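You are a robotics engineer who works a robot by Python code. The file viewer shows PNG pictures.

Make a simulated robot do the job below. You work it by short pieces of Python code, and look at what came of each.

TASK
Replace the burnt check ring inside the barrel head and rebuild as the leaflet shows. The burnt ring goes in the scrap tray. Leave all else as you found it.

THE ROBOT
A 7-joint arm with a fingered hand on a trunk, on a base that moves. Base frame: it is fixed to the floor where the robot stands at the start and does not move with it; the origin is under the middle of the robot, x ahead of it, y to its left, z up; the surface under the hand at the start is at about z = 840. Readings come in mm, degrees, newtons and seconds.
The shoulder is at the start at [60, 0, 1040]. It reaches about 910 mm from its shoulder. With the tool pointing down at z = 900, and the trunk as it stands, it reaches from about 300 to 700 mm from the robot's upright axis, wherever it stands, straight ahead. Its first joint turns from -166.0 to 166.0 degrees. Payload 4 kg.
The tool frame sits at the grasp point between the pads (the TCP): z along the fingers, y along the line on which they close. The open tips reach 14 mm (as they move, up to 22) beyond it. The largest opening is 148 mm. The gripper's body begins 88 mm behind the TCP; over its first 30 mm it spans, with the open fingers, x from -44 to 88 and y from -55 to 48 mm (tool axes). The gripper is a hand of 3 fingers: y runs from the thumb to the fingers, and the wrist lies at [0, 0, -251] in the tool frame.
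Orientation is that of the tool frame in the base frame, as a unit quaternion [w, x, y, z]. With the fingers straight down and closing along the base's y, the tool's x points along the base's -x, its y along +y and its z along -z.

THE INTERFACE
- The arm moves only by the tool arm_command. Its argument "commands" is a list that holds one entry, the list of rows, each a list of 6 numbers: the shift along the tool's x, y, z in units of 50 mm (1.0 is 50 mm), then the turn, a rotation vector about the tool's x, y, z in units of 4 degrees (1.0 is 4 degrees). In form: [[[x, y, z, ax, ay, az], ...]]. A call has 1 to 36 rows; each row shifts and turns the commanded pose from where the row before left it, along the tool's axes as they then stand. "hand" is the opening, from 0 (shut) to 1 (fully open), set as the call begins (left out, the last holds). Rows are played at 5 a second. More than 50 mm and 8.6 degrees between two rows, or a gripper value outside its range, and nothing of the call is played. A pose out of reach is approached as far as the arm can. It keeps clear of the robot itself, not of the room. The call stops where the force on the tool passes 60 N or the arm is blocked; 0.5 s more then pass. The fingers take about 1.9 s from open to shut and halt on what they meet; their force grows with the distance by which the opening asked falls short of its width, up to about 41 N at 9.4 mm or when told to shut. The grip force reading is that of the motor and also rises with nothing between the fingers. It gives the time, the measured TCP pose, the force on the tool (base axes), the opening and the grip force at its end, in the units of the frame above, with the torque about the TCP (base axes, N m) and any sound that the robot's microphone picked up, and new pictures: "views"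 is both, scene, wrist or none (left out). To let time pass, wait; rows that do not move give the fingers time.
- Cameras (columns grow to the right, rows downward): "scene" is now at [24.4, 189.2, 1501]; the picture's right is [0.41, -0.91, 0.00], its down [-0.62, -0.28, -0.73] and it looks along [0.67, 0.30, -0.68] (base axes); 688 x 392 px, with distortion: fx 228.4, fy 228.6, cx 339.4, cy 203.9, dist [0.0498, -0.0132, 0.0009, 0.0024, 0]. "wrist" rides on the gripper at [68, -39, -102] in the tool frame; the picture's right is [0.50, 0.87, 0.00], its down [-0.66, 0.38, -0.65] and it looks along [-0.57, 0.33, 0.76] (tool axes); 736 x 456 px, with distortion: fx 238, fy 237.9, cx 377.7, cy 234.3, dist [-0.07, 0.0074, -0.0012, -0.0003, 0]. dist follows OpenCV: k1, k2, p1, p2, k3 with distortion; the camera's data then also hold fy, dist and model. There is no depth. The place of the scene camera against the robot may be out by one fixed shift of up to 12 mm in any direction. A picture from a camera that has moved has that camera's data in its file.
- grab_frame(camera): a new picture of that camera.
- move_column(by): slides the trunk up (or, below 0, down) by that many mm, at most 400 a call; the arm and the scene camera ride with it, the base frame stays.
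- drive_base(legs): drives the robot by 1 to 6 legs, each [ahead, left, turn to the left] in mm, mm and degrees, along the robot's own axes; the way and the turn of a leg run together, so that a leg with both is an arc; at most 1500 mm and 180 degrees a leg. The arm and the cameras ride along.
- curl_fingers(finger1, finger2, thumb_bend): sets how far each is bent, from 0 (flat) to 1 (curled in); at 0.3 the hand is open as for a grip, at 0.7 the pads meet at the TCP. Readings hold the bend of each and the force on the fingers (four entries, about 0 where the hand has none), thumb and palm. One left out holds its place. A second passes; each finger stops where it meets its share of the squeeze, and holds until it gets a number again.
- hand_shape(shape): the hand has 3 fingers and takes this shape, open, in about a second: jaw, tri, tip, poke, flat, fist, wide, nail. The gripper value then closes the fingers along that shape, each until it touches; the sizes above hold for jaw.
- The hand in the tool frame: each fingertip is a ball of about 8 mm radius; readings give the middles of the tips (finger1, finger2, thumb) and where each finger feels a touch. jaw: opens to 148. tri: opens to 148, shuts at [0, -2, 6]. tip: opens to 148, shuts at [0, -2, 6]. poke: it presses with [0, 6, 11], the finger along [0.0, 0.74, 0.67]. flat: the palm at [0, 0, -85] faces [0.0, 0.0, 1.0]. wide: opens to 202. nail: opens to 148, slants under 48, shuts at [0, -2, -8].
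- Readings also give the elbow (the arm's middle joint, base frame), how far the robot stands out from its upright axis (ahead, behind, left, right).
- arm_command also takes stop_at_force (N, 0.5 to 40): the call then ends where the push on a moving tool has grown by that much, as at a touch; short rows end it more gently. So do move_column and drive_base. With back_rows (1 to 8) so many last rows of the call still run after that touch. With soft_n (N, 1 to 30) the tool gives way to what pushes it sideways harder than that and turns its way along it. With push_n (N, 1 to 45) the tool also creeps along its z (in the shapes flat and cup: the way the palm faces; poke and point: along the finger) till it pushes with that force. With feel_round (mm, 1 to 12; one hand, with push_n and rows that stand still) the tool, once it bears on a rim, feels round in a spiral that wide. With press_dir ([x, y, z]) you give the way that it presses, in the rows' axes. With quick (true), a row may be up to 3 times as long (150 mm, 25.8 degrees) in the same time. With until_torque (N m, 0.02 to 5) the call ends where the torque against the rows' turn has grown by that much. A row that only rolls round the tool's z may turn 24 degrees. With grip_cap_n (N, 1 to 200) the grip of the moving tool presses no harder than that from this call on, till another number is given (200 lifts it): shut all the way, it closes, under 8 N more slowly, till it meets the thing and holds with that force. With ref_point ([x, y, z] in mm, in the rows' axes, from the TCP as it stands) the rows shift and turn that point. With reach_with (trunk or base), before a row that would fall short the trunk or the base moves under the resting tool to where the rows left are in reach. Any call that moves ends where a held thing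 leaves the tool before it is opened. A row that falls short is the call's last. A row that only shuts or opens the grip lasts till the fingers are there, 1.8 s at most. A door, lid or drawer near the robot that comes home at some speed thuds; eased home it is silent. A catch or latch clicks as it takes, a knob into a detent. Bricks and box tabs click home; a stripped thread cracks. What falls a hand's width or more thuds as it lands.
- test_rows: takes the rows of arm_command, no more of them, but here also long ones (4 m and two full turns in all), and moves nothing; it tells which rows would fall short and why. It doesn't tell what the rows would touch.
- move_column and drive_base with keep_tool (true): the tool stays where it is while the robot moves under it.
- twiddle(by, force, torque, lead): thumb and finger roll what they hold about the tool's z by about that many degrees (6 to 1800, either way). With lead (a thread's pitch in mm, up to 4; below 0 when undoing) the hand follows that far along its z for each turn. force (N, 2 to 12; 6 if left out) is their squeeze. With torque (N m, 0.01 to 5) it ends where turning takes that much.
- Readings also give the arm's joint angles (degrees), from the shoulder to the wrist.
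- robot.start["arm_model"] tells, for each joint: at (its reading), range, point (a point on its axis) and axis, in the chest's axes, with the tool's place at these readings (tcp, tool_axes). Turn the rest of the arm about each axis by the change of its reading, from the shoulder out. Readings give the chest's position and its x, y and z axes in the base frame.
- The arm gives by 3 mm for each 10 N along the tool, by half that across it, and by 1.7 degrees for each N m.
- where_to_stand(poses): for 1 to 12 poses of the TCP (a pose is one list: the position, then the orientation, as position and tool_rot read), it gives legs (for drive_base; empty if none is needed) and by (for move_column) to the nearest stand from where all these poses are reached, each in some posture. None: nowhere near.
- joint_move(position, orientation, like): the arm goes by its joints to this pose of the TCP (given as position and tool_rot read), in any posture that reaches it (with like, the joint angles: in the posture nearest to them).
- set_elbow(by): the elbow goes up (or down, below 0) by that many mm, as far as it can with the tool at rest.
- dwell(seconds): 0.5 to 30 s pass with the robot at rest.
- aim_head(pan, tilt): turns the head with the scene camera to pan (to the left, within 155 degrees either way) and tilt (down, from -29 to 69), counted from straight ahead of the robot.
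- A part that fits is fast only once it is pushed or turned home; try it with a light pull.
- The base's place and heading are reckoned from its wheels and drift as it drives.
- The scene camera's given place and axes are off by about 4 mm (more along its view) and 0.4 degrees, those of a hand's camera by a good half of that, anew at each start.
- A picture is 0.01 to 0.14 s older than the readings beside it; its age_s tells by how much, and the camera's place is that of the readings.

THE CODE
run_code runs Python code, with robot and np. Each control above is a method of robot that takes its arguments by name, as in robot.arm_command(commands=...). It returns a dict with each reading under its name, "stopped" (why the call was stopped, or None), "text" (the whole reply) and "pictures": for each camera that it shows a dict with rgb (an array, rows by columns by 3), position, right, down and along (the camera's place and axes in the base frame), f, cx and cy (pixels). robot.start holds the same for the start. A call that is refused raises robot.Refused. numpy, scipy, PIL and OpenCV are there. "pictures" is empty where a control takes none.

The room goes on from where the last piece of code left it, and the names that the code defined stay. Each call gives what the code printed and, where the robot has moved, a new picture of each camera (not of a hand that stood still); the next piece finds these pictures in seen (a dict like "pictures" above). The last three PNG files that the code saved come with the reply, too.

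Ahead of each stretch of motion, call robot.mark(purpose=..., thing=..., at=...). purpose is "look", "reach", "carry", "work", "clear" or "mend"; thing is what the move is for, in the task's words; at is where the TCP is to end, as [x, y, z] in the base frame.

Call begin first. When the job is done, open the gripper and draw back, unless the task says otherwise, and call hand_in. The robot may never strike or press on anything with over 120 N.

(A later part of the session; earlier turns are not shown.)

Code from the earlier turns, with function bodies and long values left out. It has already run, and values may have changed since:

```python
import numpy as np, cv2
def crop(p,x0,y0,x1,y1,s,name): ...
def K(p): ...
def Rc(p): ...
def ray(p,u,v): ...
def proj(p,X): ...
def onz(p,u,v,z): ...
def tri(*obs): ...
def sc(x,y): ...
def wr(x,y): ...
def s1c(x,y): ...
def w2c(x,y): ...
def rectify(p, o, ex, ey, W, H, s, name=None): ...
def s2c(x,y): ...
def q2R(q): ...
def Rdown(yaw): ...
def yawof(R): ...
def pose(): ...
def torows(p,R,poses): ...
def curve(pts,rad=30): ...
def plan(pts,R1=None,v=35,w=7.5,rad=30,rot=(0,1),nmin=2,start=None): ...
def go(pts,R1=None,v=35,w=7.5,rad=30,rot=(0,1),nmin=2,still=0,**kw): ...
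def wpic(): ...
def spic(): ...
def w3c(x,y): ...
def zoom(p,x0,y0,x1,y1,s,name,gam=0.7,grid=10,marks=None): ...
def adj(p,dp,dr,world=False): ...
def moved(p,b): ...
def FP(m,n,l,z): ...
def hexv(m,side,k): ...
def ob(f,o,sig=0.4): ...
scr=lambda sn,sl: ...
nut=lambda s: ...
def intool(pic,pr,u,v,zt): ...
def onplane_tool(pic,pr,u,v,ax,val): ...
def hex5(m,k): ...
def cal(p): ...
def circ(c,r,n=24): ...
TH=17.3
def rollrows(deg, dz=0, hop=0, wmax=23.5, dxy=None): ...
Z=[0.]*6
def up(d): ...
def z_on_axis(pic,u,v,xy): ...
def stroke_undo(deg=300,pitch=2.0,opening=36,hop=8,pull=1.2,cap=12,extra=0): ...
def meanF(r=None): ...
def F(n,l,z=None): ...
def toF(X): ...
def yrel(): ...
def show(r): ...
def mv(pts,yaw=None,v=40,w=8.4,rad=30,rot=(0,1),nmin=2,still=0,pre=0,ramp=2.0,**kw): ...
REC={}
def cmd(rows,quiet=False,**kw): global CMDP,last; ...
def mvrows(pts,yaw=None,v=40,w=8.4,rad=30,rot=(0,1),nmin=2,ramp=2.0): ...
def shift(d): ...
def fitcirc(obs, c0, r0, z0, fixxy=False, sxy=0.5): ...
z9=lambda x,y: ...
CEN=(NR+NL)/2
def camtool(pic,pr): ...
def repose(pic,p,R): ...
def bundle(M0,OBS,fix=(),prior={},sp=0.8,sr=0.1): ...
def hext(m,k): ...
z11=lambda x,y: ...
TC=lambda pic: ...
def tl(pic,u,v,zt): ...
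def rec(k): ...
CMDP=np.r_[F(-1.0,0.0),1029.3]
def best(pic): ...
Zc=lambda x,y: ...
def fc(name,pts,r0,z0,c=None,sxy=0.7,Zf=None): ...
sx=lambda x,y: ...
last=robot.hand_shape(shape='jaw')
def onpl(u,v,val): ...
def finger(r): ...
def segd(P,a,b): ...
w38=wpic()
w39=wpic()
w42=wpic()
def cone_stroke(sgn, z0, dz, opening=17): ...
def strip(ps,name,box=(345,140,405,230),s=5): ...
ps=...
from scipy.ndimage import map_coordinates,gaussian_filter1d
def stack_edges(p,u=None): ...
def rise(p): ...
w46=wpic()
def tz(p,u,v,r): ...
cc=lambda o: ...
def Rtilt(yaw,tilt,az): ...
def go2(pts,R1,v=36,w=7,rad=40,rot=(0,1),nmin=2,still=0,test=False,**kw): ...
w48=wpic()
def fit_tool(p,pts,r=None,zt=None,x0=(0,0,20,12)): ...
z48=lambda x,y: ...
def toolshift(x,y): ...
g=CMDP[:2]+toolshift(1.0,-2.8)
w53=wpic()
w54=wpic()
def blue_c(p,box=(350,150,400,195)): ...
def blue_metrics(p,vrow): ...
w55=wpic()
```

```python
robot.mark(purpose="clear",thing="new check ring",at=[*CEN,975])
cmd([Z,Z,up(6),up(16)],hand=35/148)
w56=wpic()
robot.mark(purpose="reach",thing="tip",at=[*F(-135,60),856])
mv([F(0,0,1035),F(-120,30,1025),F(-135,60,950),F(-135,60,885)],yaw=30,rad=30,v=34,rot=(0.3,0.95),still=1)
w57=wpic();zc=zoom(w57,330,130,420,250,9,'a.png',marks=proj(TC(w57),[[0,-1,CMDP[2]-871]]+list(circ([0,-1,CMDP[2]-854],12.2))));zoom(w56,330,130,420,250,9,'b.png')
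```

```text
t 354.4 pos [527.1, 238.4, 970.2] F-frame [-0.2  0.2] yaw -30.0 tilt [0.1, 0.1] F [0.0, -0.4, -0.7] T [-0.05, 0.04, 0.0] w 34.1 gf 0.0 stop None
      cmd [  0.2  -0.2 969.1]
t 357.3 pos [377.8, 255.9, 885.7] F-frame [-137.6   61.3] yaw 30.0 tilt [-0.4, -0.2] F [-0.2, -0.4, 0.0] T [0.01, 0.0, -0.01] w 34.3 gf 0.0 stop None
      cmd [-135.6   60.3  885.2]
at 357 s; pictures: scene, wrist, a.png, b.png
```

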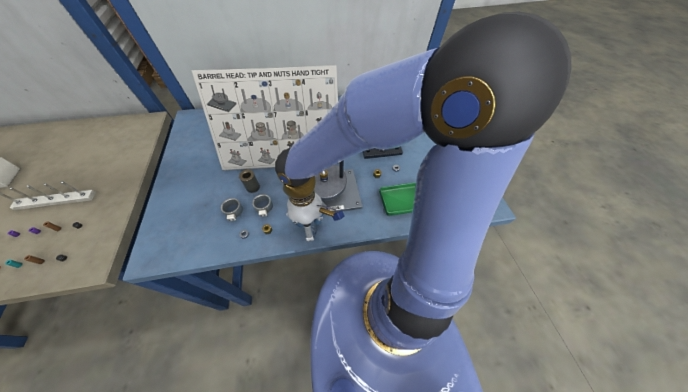

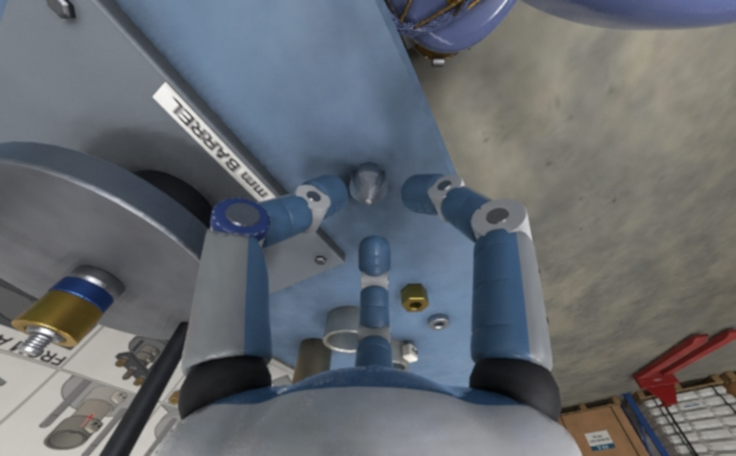

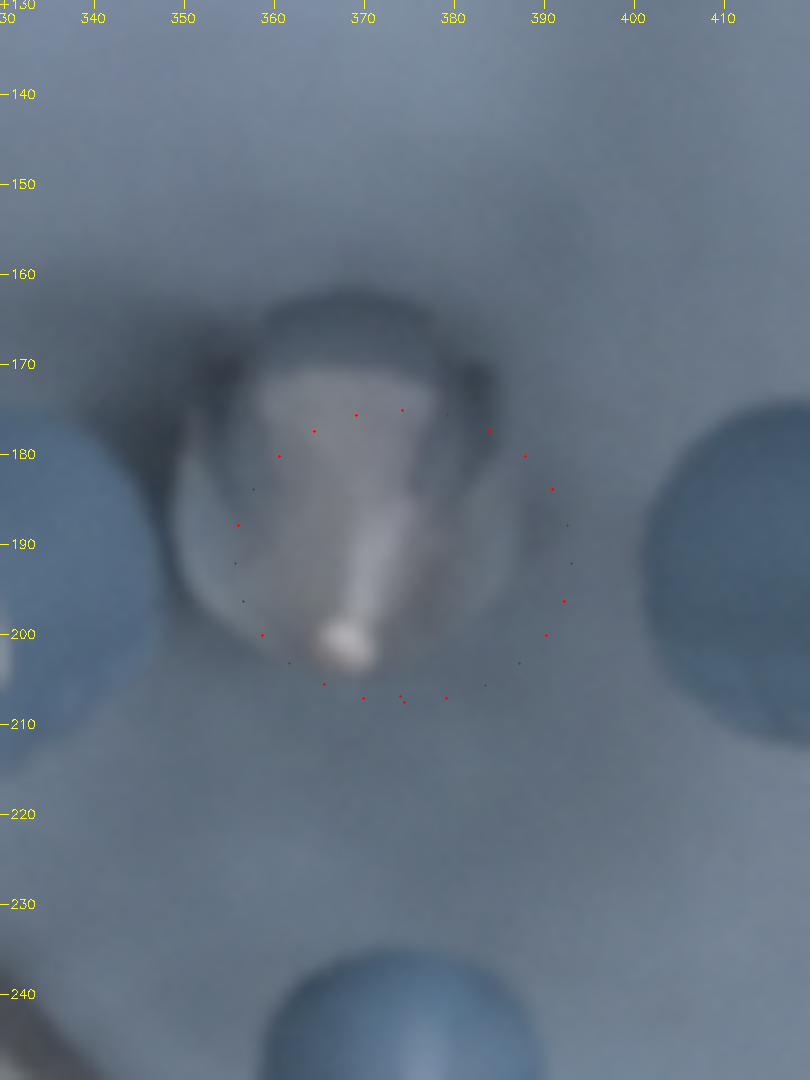

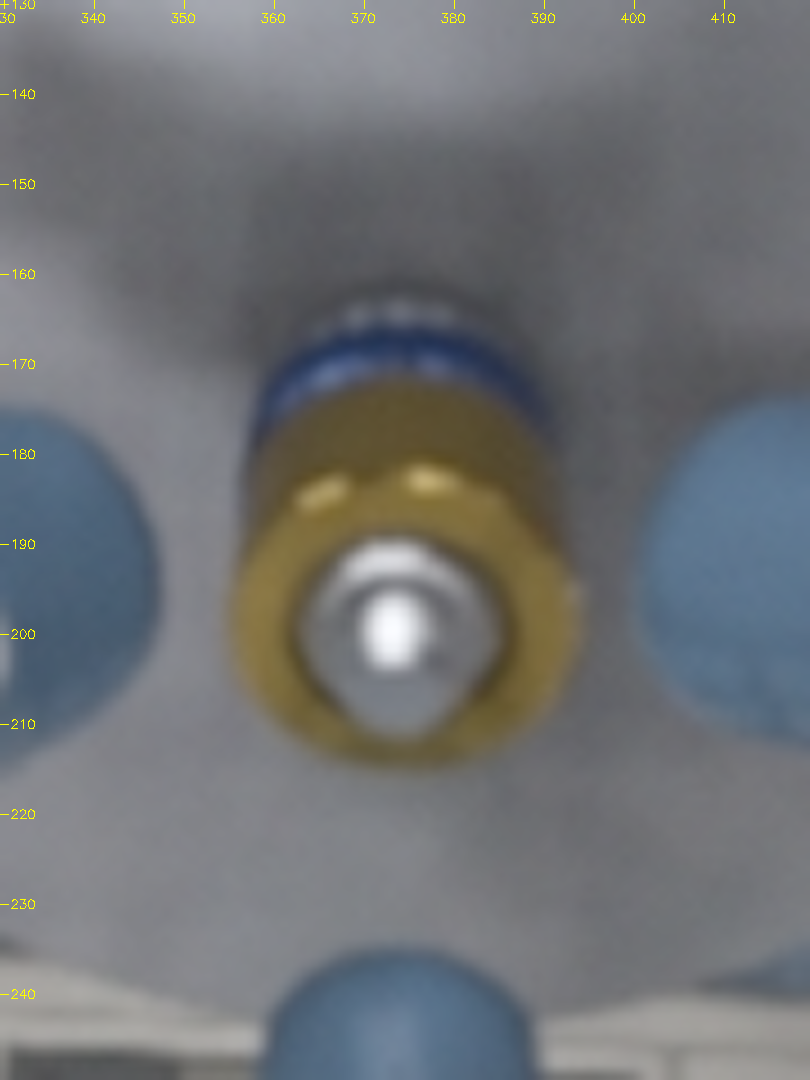

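```python
a=tl(w57,368,201.3,CMDP[2]-870.8);print(a)
g=CMDP[:2]+toolshift(a[0],a[1]+1)
mv([np.r_[g,872],np.r_[g,856]],yaw=30,v=10,rad=5)
cmd([Z,Z],hand=0,grip_cap_n=12);print(last['fingertips'],last['finger forces'])
w58=wpic();zc=zoom(w58,330,150,420,260,9,'a.png');zoom(REC['tip_free']['pic'],330,150,420,260,9,'b.png')
```

```text
[ 1.5 -6.  14.4]
t 358.8 pos [382.6, 250.0, 858.0] F-frame [-134.7   54.2] yaw 29.9 tilt [0.0, -0.1] F [0.5, -0.2, -0.1] T [-0.01, 0.01, 0.02] w 34.3 gf 0.1 stop None
      cmd [-134.5   55.   856.5]
t 360.4 pos [382.6, 250.0, 858.1] F-frame [-134.7   54.2] yaw 29.9 tilt [0.2, -0.1] F [0.1, -0.06, 0.32] T [-0.01, 0.04, -0.02] w 17.7 gf 7.8 stop None
    touch: [[11.0, 6.9, 6.2], [-11.3, 6.5, 6.8], [-0.4, -9.7, 6.4]]
      cmd [-134.6   54.8  856.9]
[[15.6, 9.2, 6.0], [-16.1, 8.9, 5.7], [0.1, -15.6, 5.7]] [7.4, 7.6, 0.0, 0.1, 8.0, 0.1]
at 360 s; pictures: scene, wrist, a.png, b.png
```

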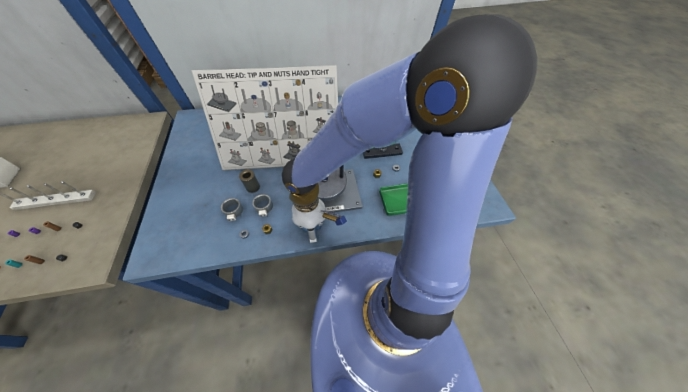

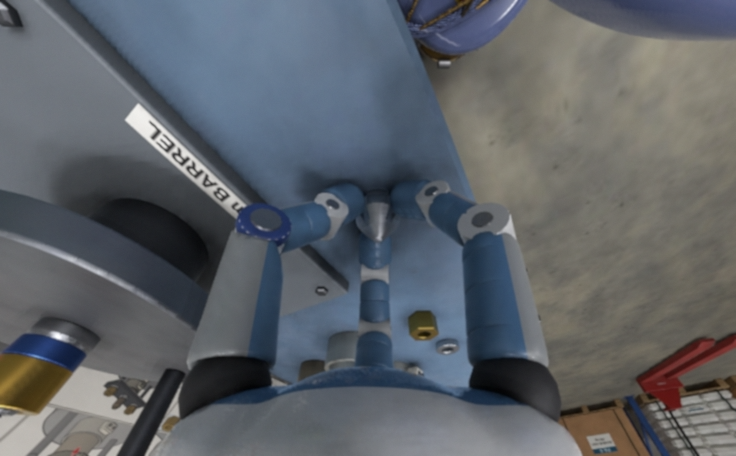

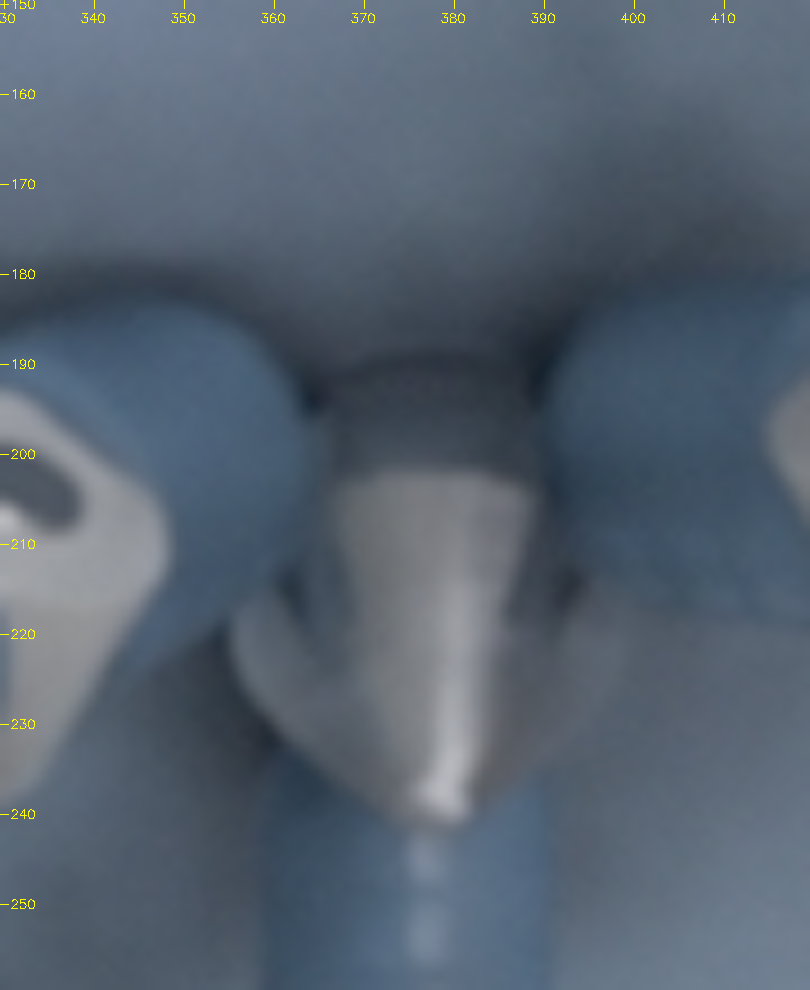

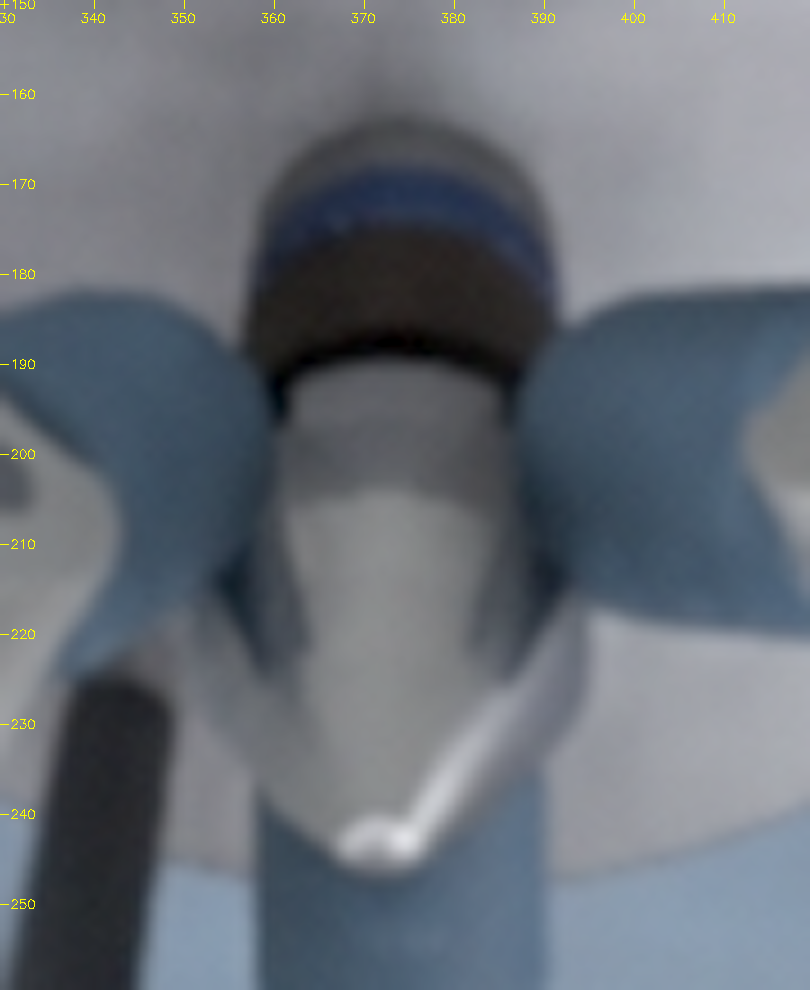

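```python
robot.mark(purpose="carry",thing="tip",at=[*CEN,967])
Ry=Rdown(TH+95);off=-(Ry@np.array([0,1.7,0]))[:2]
mv([np.r_[CMDP[:2],950],F(-120,30,1035),np.r_[CEN+off,1035],np.r_[CEN+off,990]],yaw=95,rad=30,v=32,rot=(0.05,0.7),ramp=2.5,still=1)
print(last['fingertips'],last['joint angles'])
w59=wpic();zc=zoom(w59,330,135,420,255,9,'a.png')
```

```text
t 364.0 pos [530.2, 239.4, 987.8] F-frame [3.  0.2] yaw 95.1 tilt [-0.0, 0.2] F [-0.5, 0.9, -1.4] T [-0.02, -0.05, -0.01] w 18.8 gf 8.3 stop None
    touch: [[11.1, 7.2, 6.1], [-10.7, 6.9, 6.6], [-0.1, -9.9, 6.0]]
      cmd [  1.7   0.1 990. ]
[[15.6, 9.2, 6.0], [-16.1, 8.9, 5.7], [0.1, -15.6, 5.7]] [24.5, 18.6, 49.1, 105.4, -15.6, 63.1, -154.4]
at 364 s; pictures: scene, wrist, a.png
```

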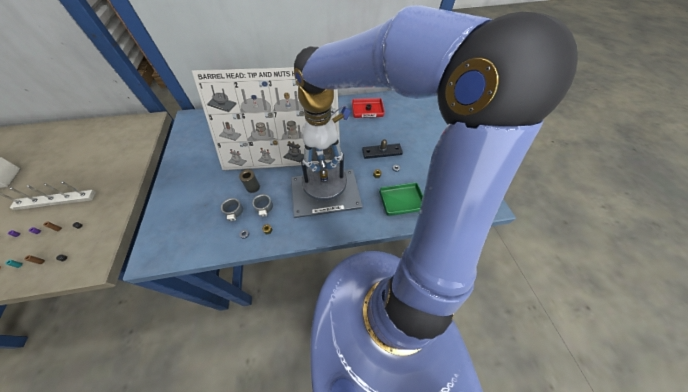

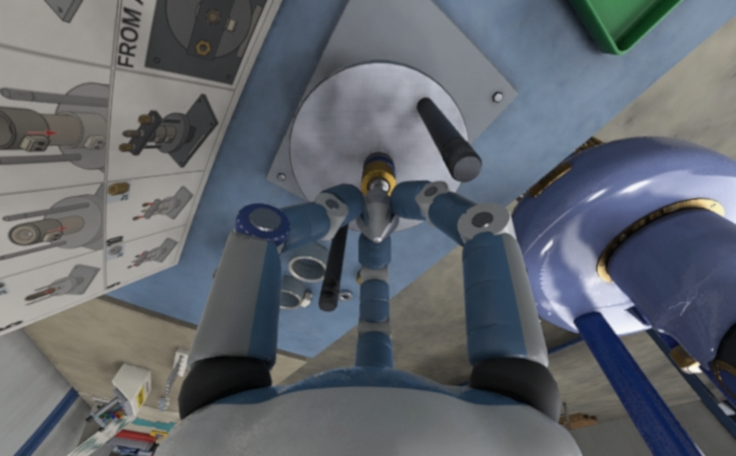

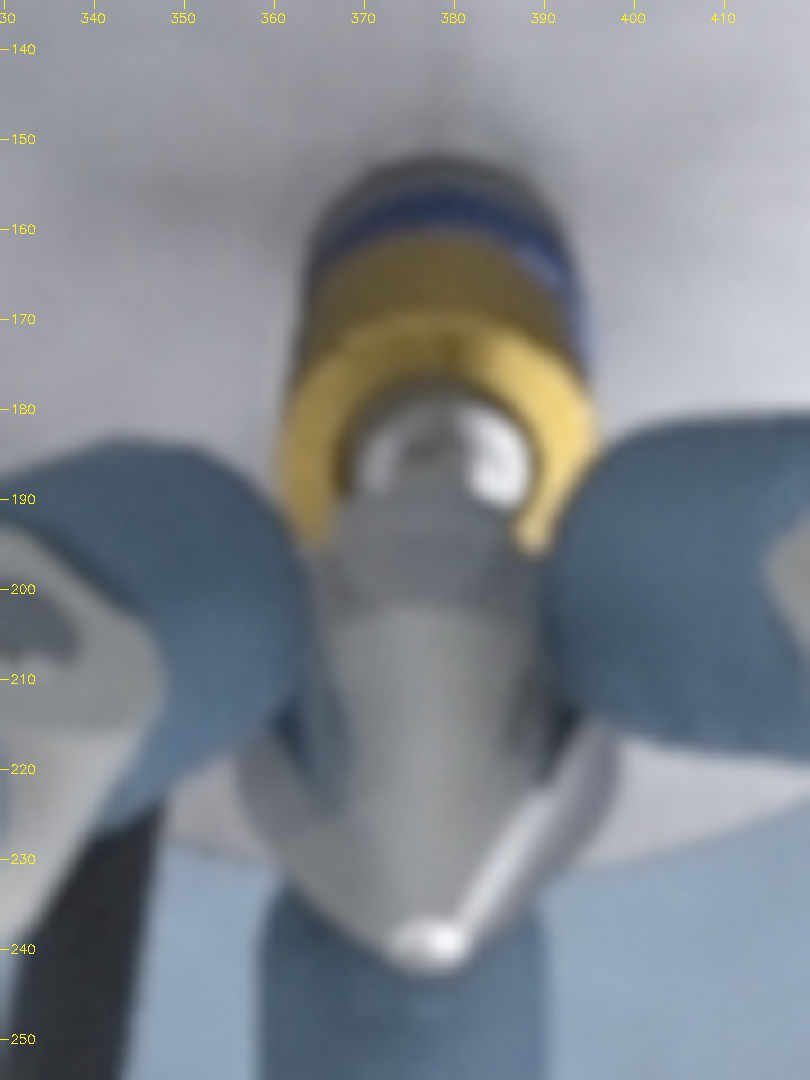

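```python
for zt in (40,41,42): print(tl(w59,379.2,186.3,zt))
print('ref way out',tl(w46,375,185.5,40.5),'held then',tl(w46,373,222,-1),'held now',tl(w59,377.3,221,0.5))
sp=tl(w59,379.2,186.3,41);held=np.array([-0.3,1.4])
g=CMDP[:2]+toolshift(*(sp[:2]-held));print(toF(g))
mv([np.r_[g,978]],v=6,quiet=True)
cmd([up(-2)]*9,stop_at_force=3);print(last['fingertips'])
w60=wpic();zc=zoom(w60,330,150,420,260,9,'a.png')
```

```text
[ 1.   2.1 40. ]
[ 0.6  2.4 41. ]
[ 0.1  2.7 42. ]
ref way out [-0.1 -0.5 40.5] held then [ 0.1 -1.5 -1. ] held now [0.9 0.7 0.5]
[ 0.8 -0.8]
t 366.8 pos [529.0, 238.2, 971.1] F-frame [ 1.5 -0.6] yaw 95.1 tilt [-0.0, 0.2] F [3.2, -0.4, -0.7] T [0.01, -0.03, 0.0] w 18.4 gf 8.7 stop stopped in row 6: the force on the tool changed by as much as was asked; the commanded pose now lies on the row's line, as far along as the tool got
    touch: [[11.3, 6.2, 5.7], [-10.7, 7.2, 5.7], [0.4, -9.8, 5.4]]
    stopped in row 6: the force on the tool changed by as much as was asked; the commanded pose now lies on the row's line, as far along as the tool got
      cmd [  0.8  -0.4 971.1]
[[15.6, 9.2, 6.0], [-15.0, 9.6, 4.5], [-0.1, -15.5, 6.5]]
at 367 s; pictures: scene, wrist, a.png
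```

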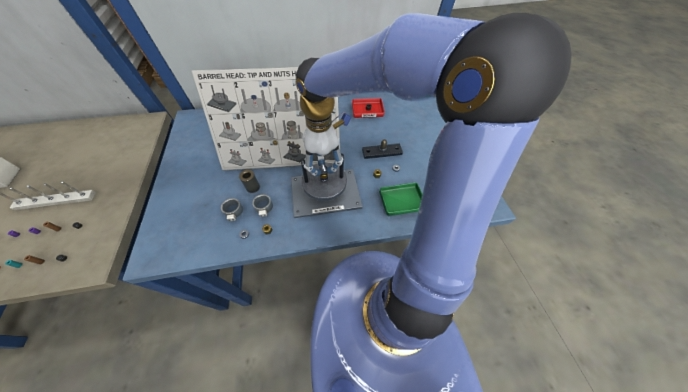

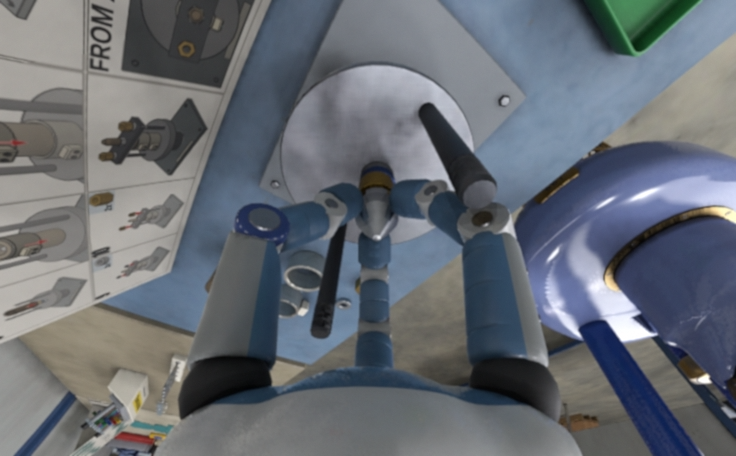

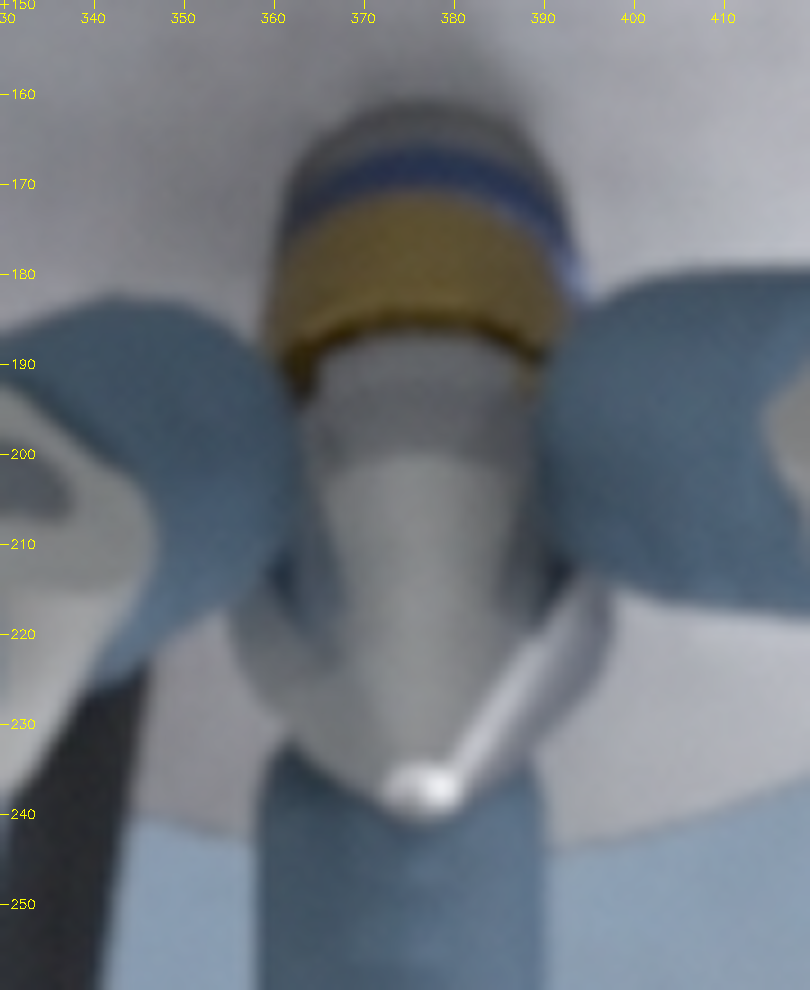

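```python
cmd([shift([1.0,-0.1,0]),up(-1.2),up(-1.2),up(-1.0),Z,Z],stop_at_force=5)
w61=wpic()
robot.mark(purpose="work",thing="tip",at=[*CEN,962])
if meanF()[2]<1.5: cmd([up(-0.8),Z,Z])
cmd([[0,0,0.1/50,0,0,a/4] for a in (3,5,5,2)]+[Z,Z],until_torque=0.25);print(last['fingertips'])
w62=wpic();strip([REC['tip_free']['pic'],w60,w61,w62],'a.png',box=(345,155,405,255))
```

```text
t 368.1 pos [528.0, 238.1, 968.1] F-frame [ 0.6 -0.4] yaw 95.1 tilt [-0.0, 0.2] F [-0.1, 3.0, 1.1] T [0.01, 0.06, 0.02] w 20.3 gf 10.9 stop stopped in row 4: the force on the tool changed by as much as was asked; the commanded pose now lies on the row's line, as far along as the tool got
    touch: [[11.3, 5.3, 4.6], [-10.5, 7.6, 6.0], [0.1, -10.1, 5.4]]
    stopped in row 4: the force on the tool changed by as much as was asked; the commanded pose now lies on the row's line, as far along as the tool got
      cmd [  1.7  -0.8 968.1]
t 368.8 pos [527.8, 238.0, 968.1] F-frame [ 0.3 -0.4] yaw 95.1 tilt [-0.0, 0.2] F [1.32, 3.22, 0.57] T [0.08, 0.04, 0.0] w 20.0 gf 12.2 stop None
    touch: [[11.3, 6.3, 5.2], [-10.9, 6.2, 6.0], [0.1, -9.5, 5.3]]
      cmd [  1.7  -0.8 967.3]
t 370.1 pos [528.2, 237.8, 967.9] F-frame [ 0.7 -0.7] yaw 80.4 tilt [0.1, -0.2] F [-0.46, 2.97, 2.5] T [0.08, 0.08, 0.01] w 20.1 gf 12.0 stop None
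    touch: [[10.6, 5.4, 5.3], [-10.7, 6.8, 5.6], [-0.1, -10.3, 6.1]]
      cmd [  1.7  -0.8 966.9]
[[15.3, 9.2, 5.0], [-15.1, 8.4, 5.8], [0.4, -14.8, 4.9]]
at 370 s; pictures: scene, wrist, a.png
```

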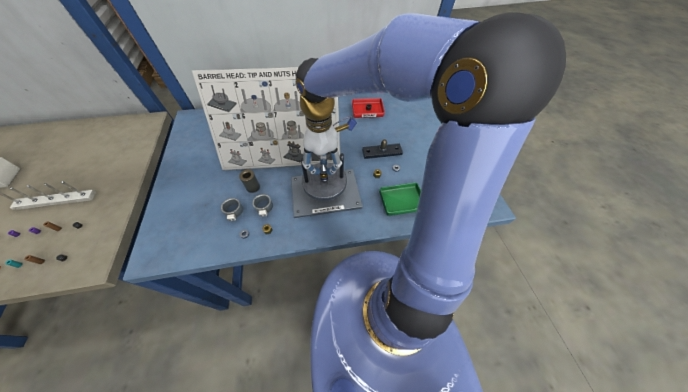

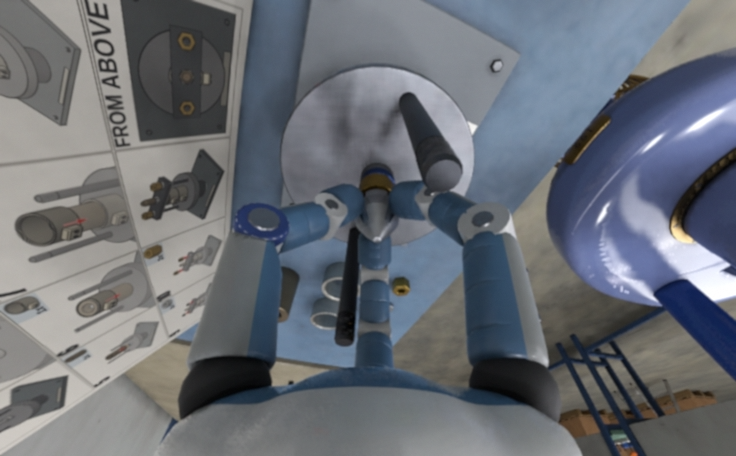

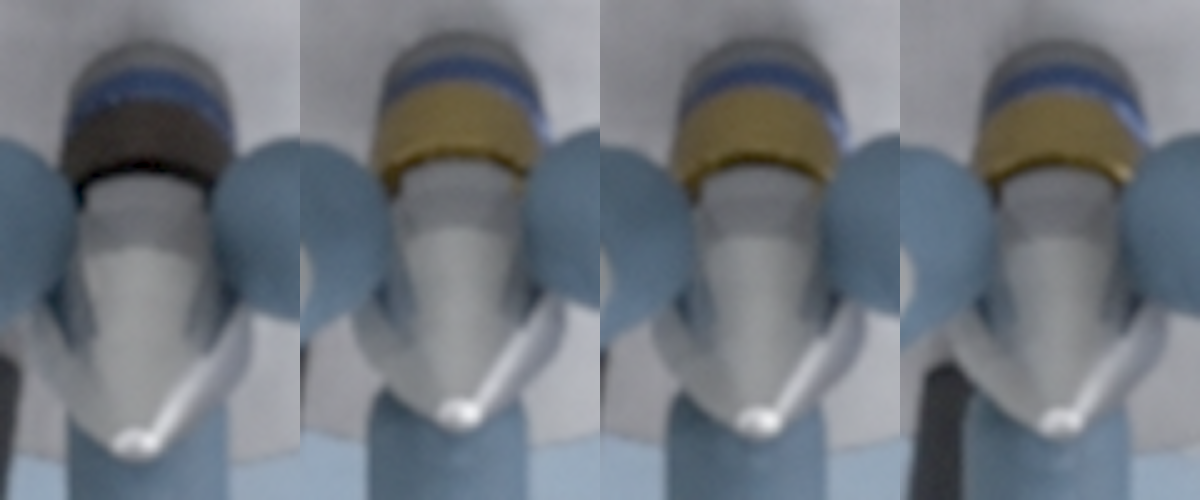

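```python
cmd([Z,Z],hand=31/148)
w63=wpic()
mv([F(0,0,975),F(0,0,990)],yaw=92,v=10,rad=3,quiet=True)
mv([F(0,0,987.5)],yaw=92,nmin=1,still=2,hand=18/148)
w64=wpic();strip([w63,w64,ps[7],ps[5]],'a.png',box=(345,140,405,250))
```

```text
t 372.4 pos [528.3, 238.1, 967.9] F-frame [ 0.8 -0.5] yaw 80.4 tilt [0.0, -0.3] F [-0.07, 0.21, 0.88] T [0.03, 0.06, 0.02] w 29.8 gf 0.0 stop None
      cmd [  1.5  -0.7 967.1]
t 374.6 pos [528.1, 240.0, 987.3] F-frame [1.2 1.4] yaw 92.2 tilt [0.2, 0.0] F [-0.26, -0.06, -0.37] T [0.02, 0.0, 0.01] w 18.6 gf 0.0 stop None
      cmd [  0.3   0.4 987.5]
at 375 s; pictures: scene, wrist, a.png
```

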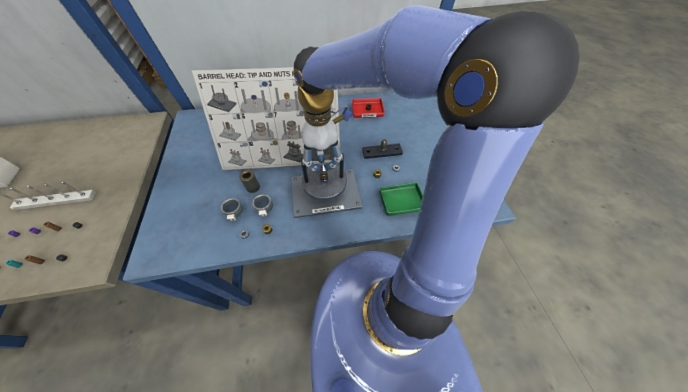

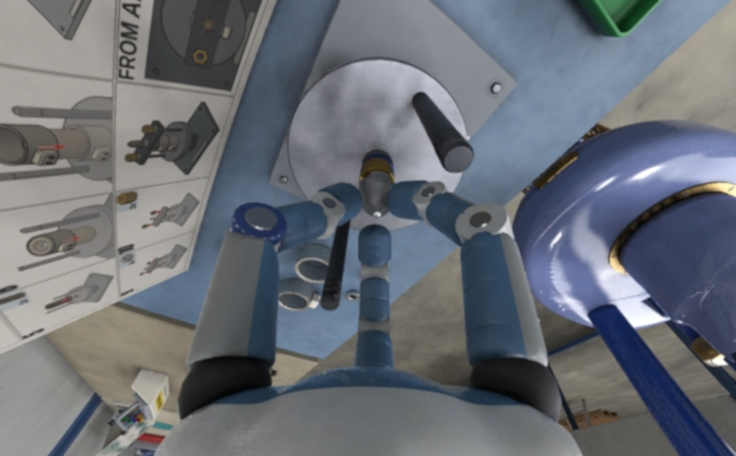

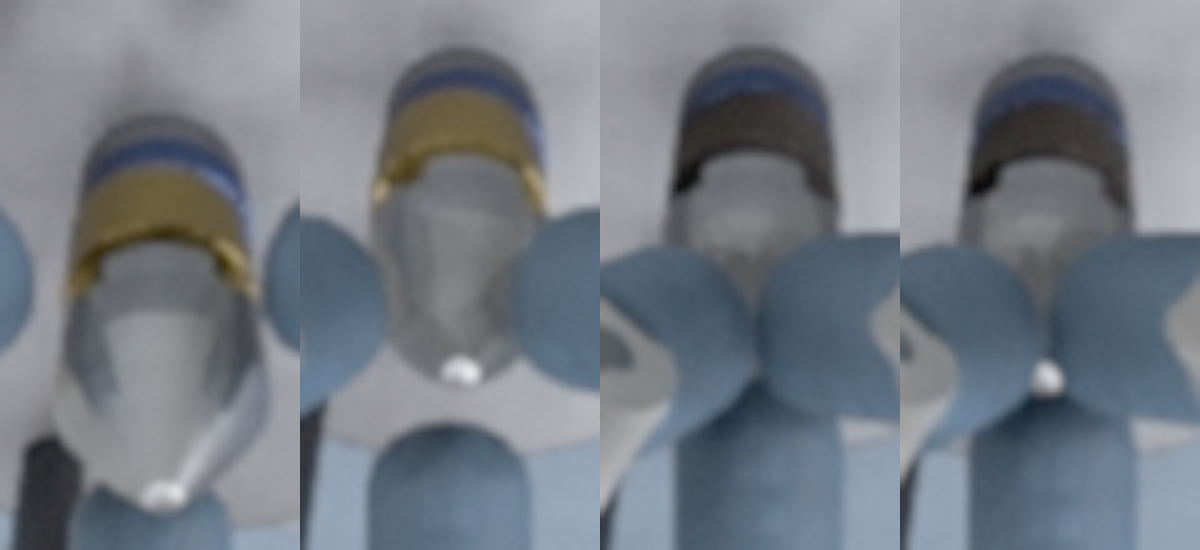

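```python
CMDP=np.r_[F(1.1,1.4),987.4]
mv([F(0,0,986.2)],yaw=90,nmin=1,quiet=True)
cmd([Z],hand=0,grip_cap_n=12);print(last['fingertips'])
a=wpic()
cmd(rollrows(-300,dz=-1.6,wmax=20)+[Z],until_torque=0.3);print(last['fingertips'])
b=wpic();qs=[a,b]
strip(qs+[ps[6],ps[4]],'a.png')
print(rise(a),rise(b))
```

```text
t 376.4 pos [526.8, 238.2, 986.8] F-frame [-0.6  0.1] yaw 89.9 tilt [-0.2, 0.1] F [-0.02, -0.06, 0.57] T [0.01, -0.01, -0.01] w 6.2 gf 5.2 stop None
    touch: [[5.0, 1.9, 10.6], [-5.7, 3.1, 9.8], [-0.7, -5.1, 8.4]]
      cmd [ -0.3  -0.3 986.6]
[[8.1, 5.2, 4.6], [-10.3, 5.3, 6.1], [-0.2, -9.9, 5.4]]
t 380.2 pos [526.7, 237.9, 987.0] F-frame [-0.7 -0.2] yaw -210.5 tilt [0.0, 0.3] F [-0.5, 1.8, 5.1] T [0.04, 0.02, 0.01] w 5.1 gf 5.4 stop None
    touch: [[4.2, 2.0, 9.9], [-4.7, 0.4, 10.6], [0.7, -5.4, 8.8]]
      cmd [ -0.3  -0.3 985. ]
[[8.1, 5.2, 4.6], [-8.2, 4.2, 4.3], [-0.2, -9.9, 5.4]]
[19.8 19.9 19.7 19.1] [20.  20.3 20.3 20.6]
at 380 s; pictures: scene, wrist, a.png
```

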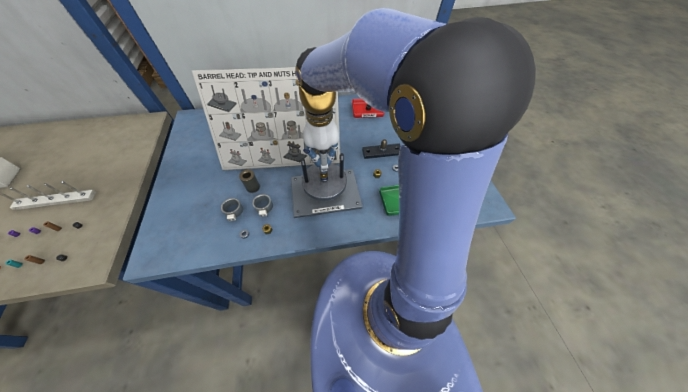

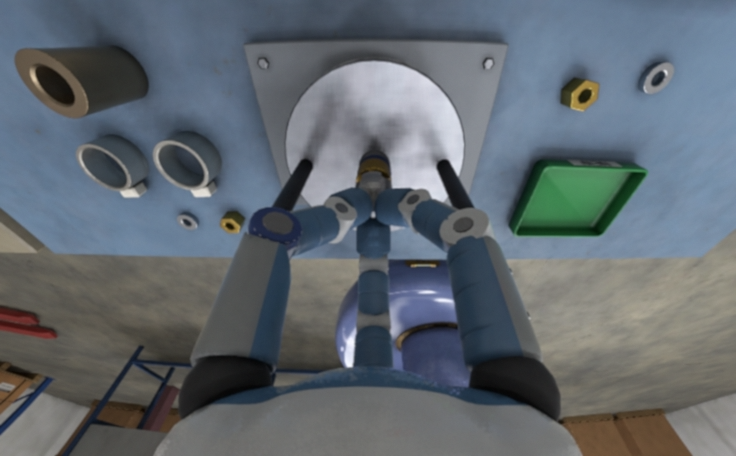

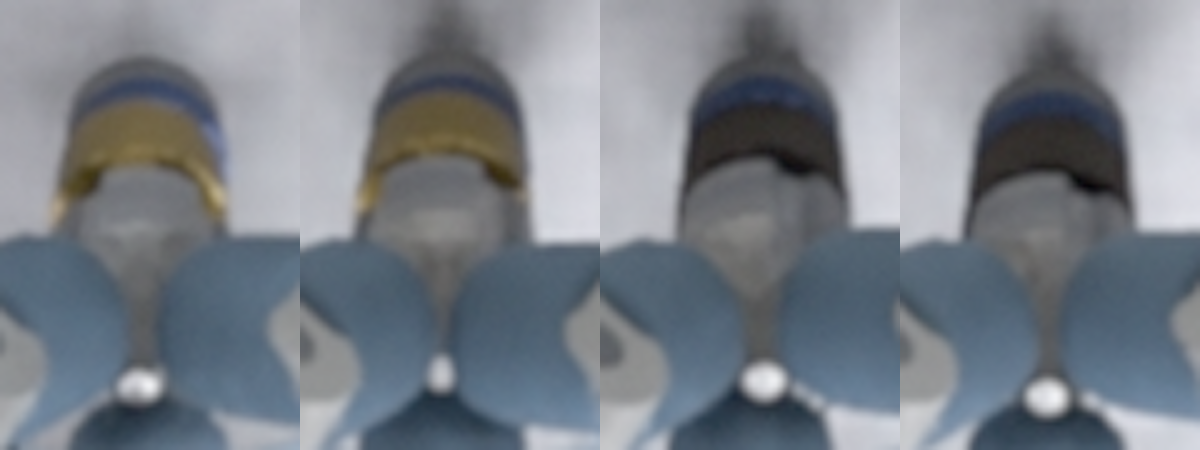

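```python
def rise2(p,brass=True,uc=374.2):
    im=p['rgb'].astype(float);vs=np.arange(140,205,0.1);out=[]
    for du in (-2,0,2):
        pr=np.array([map_coordinates(im[...,c],[vs,np.full_like(vs,uc+du)],order=3) for c in range(3)])
        bl=gaussian_filter1d((pr[2]-pr[0])/(pr.sum(0)+30),3);k=np.argmax(bl[:400]);db=np.gradient(bl)
        e1=vs[k-50+np.argmax(db[k-50:k])]
        j=k+70
        if brass: e3=vs[j+np.argmax(np.gradient(gaussian_filter1d(pr[2],3))[j:j+130])]
        else: e3=vs[j+np.argmax(np.gradient(gaussian_filter1d(pr[2],3))[j:j+130])]
        out.append(tz(p,uc,e1,12.4)-tz(p,uc,e3,12.2))
    return np.round(out,1)
for nm,p in zip(['w38','w42']+['p%d'%i for i in range(8)]+['free'],[w38,w42]+ps+[REC['tip_free']['pic']]): print(nm,rise2(p))
for nm,p in [('w62',w62),('w63',w63),('w64',w64),('a',a),('b',b)]: print(nm,rise2(p,uc=374.2 if nm in 'ab' else 376.5))
```

```text
w38 [23.7 23.4 23.2]
w42 [22.7 23.  23.1]
p0 [22.7 22.4 22.6]
p1 [27.8 25.2 24.5]
p2 [23.  23.3 22.6]
p3 [24.1 24.3 24.8]
p4 [23.6 24.6 25.1]
p5 [26.2 26.1 26. ]
p6 [24.9 26.7 26.4]
p7 [27.2 28.2 28.2]
free [26.5 26.8 26.9]
w62 [25.8 26.2 26.4]
w63 [26.4 26.  26.4]
w64 [27.8 27.4 27.4]
a [26.7 28.2 27.2]
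b [25.6 26.2 25.6]
at 380 s; pictures: none, as the robot has not moved
```

```python
for z0,dz in [(985.0,-1.2),(983.8,-1.0),(983.0,-0.4)]:
    a,b=cone_stroke(-1,z0,dz);qs+=[a,b];print(rise2(a),rise2(b))
    if last['stopped']: break
strip(qs,'a.png')
```

```text
t 389.8 pos [527.2, 237.4, 986.7] F-frame [-0.4 -0.8] yaw -210.3 tilt [0.2, 0.3] F [-0.8, -2.0, 6.2] T [-0.02, 0.03, 0.03] w 5.3 gf 5.1 stop None
    touch: [[3.5, 3.8, 9.5], [-5.1, 2.1, 11.3], [0.4, -5.5, 8.5]]
      cmd [ -0.2  -0.5 984.6]
[26.7 27.2 26.4] [24.  25.  24.8]
t 399.0 pos [527.9, 239.2, 985.3] F-frame [0.8 0.7] yaw -210.6 tilt [0.4, 0.1] F [2.6, -0.1, 5.1] T [-0.04, -0.01, 0.03] w 4.7 gf 4.9 stop None
    touch: [[6.5, 3.5, 11.3], [-5.0, 4.2, 10.4], [0.6, -4.7, 10.4]]
      cmd [  0.2   0.  982.5]
[29.3 27.3 26.7] [23.8 23.7 23.9]
t 408.2 pos [526.8, 238.4, 984.8] F-frame [-0.5  0.3] yaw -210.6 tilt [0.4, 0.3] F [-0.1, 0.9, 6.4] T [-0.01, 0.01, 0.06] w 7.2 gf 4.5 stop None
    touch: [[4.4, 2.5, 10.1], [-4.0, 3.1, 10.4], [-0.1, -3.2, 8.5]]
      cmd [ -0.    0.2 982.4]
[28.4 27.2 25.6] [26.8 26.  23. ]
at 408 s; pictures: scene, wrist, a.png
```

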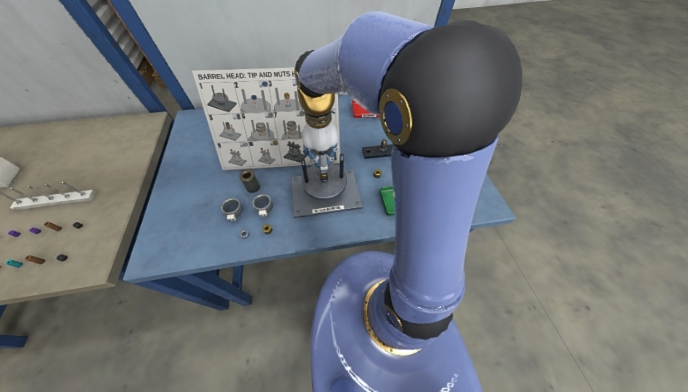

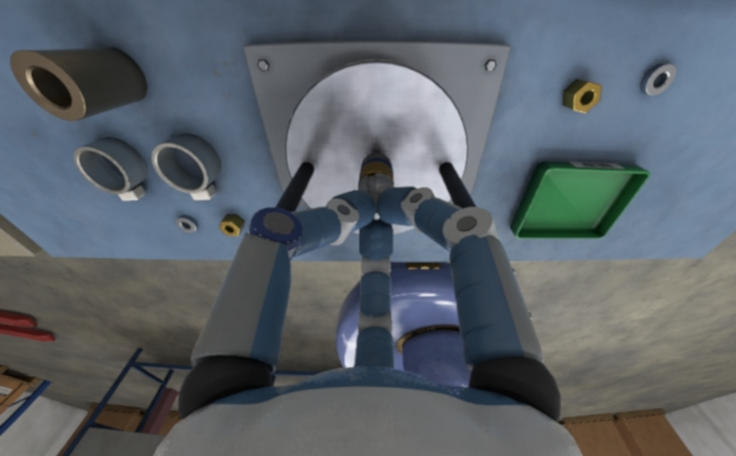

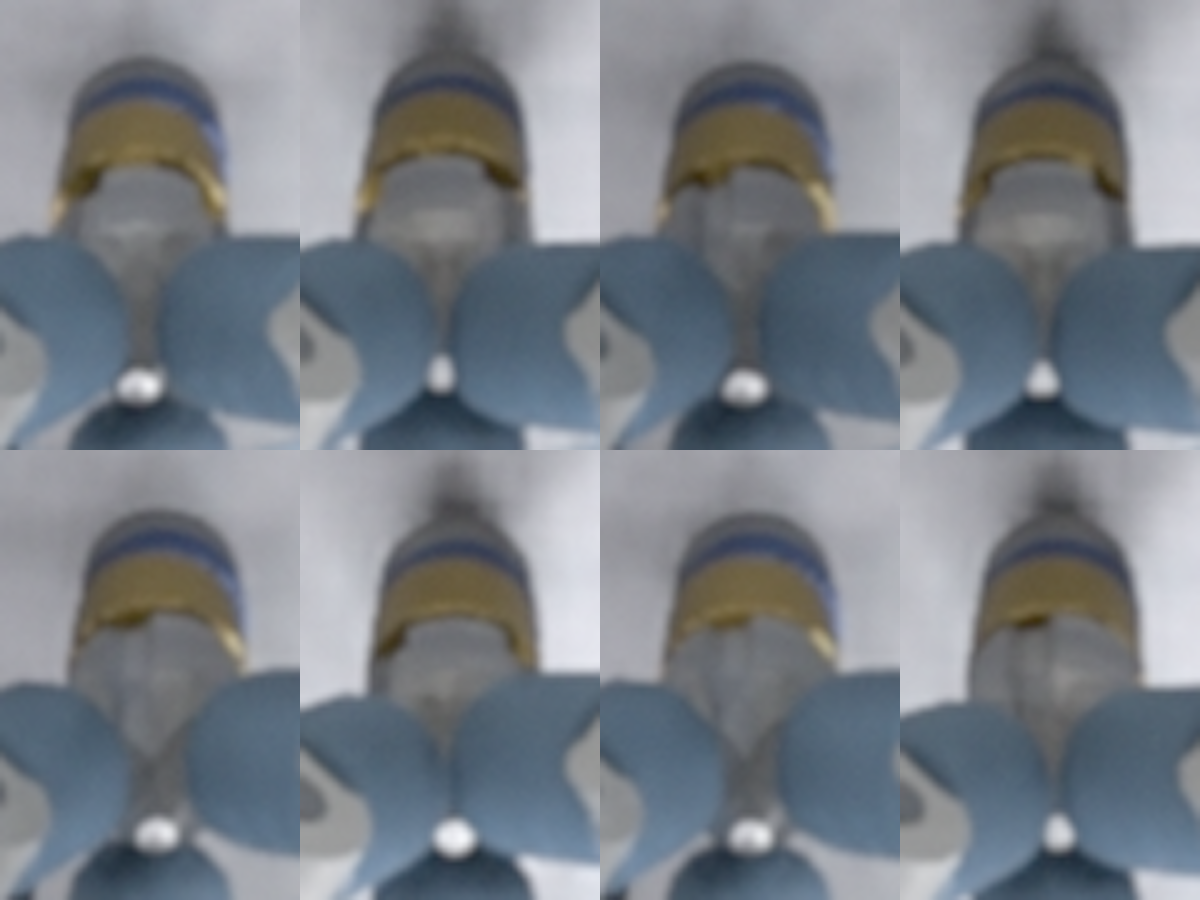

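```python
robot.mark(purpose="work",thing="tip",at=[*CEN,961])
mv([F(0,0,984)],yaw=-203,nmin=1,still=1,hand=31/148,quiet=True)
mv([F(0,0,961)],yaw=-199.5,v=8)
cmd([Z,Z,Z],hand=0,grip_cap_n=25);print(last['fingertips'],last['finger forces'])
ts=[wpic()]
for i in range(4):
    cmd([[0,0,0,0,0,2.6/4]]*2+[Z],until_torque=0.3)
    if last['stopped'] or abs(last['torque'][2])>0.28: break
print(last['fingertips']);ts.append(wpic())
strip(ts+[w39],'a.png',box=(345,155,405,255))
```

```text
t 411.6 pos [527.2, 237.4, 960.6] F-frame [-0.4 -0.8] yaw -199.5 tilt [0.2, -0.2] F [-0.1, 0.6, 0.6] T [0.04, -0.05, 0.0] w 31.5 gf 0.0 stop None
      cmd [ -0.1  -0.2 960.9]
t 413.1 pos [527.3, 237.3, 960.7] F-frame [-0.3 -0.9] yaw -199.5 tilt [0.2, -0.2] F [-0.41, 0.5, 0.35] T [0.0, 0.0, -0.02] w 20.6 gf 24.9 stop None
    touch: [[9.9, 5.7, 4.5], [-9.6, 5.8, 4.9], [0.6, -11.7, 4.5]]
      cmd [ -0.2  -0.4 960.9]
[[13.9, 8.8, 5.0], [-14.7, 7.4, 4.3], [-0.2, -15.7, 4.6]] [23.3, 20.2, 0.0, 0.1, 23.3, 0.0]
t 413.8 pos [526.7, 238.3, 960.0] F-frame [-0.6  0.2] yaw -204.4 tilt [0.2, -0.2] F [0.0, 2.2, -0.5] T [-0.03, -0.04, 0.02] w 20.7 gf 24.7 stop None
    touch: [[10.8, 4.6, 5.0], [-8.7, 6.5, 4.0], [1.4, -11.5, 4.9]]
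      cmd [ -0.2  -0.4 960.9]
t 414.6 pos [525.8, 238.9, 958.4] F-frame [-1.3  1. ] yaw -209.8 tilt [0.2, -0.3] F [-1.0, 1.0, -0.7] T [-0.01, -0.02, 0.09] w 20.6 gf 24.9 stop None
    touch: [[12.0, 5.3, 5.2], [-8.1, 6.7, 4.0], [2.0, -11.9, 5.0]]
      cmd [ -0.4  -0.  960.2]
t 415.4 pos [526.0, 239.0, 958.5] F-frame [-1.1  1.1] yaw -214.9 tilt [0.3, -0.1] F [-1.4, 2.6, 0.3] T [-0.03, -0.04, 0.15] w 20.5 gf 24.8 stop None
    touch: [[12.1, 4.9, 4.8], [-8.8, 7.5, 4.4], [2.6, -12.0, 5.0]]
      cmd [ -0.4  -0.  960.2]
t 416.1 pos [526.1, 239.1, 958.5] F-frame [-1.   1.1] yaw -219.8 tilt [0.3, -0.3] F [-2.0, 2.6, 0.1] T [0.01, -0.03, 0.15] w 20.6 gf 25.1 stop None
    touch: [[12.7, 6.3, 4.5], [-7.9, 7.1, 4.2], [1.3, -11.8, 4.6]]
      cmd [ -0.4  -0.  960.2]
[[16.7, 7.3, 4.6], [-13.4, 9.1, 5.1], [-0.2, -15.7, 4.6]]
at 416 s; pictures: scene, wrist, a.png
```

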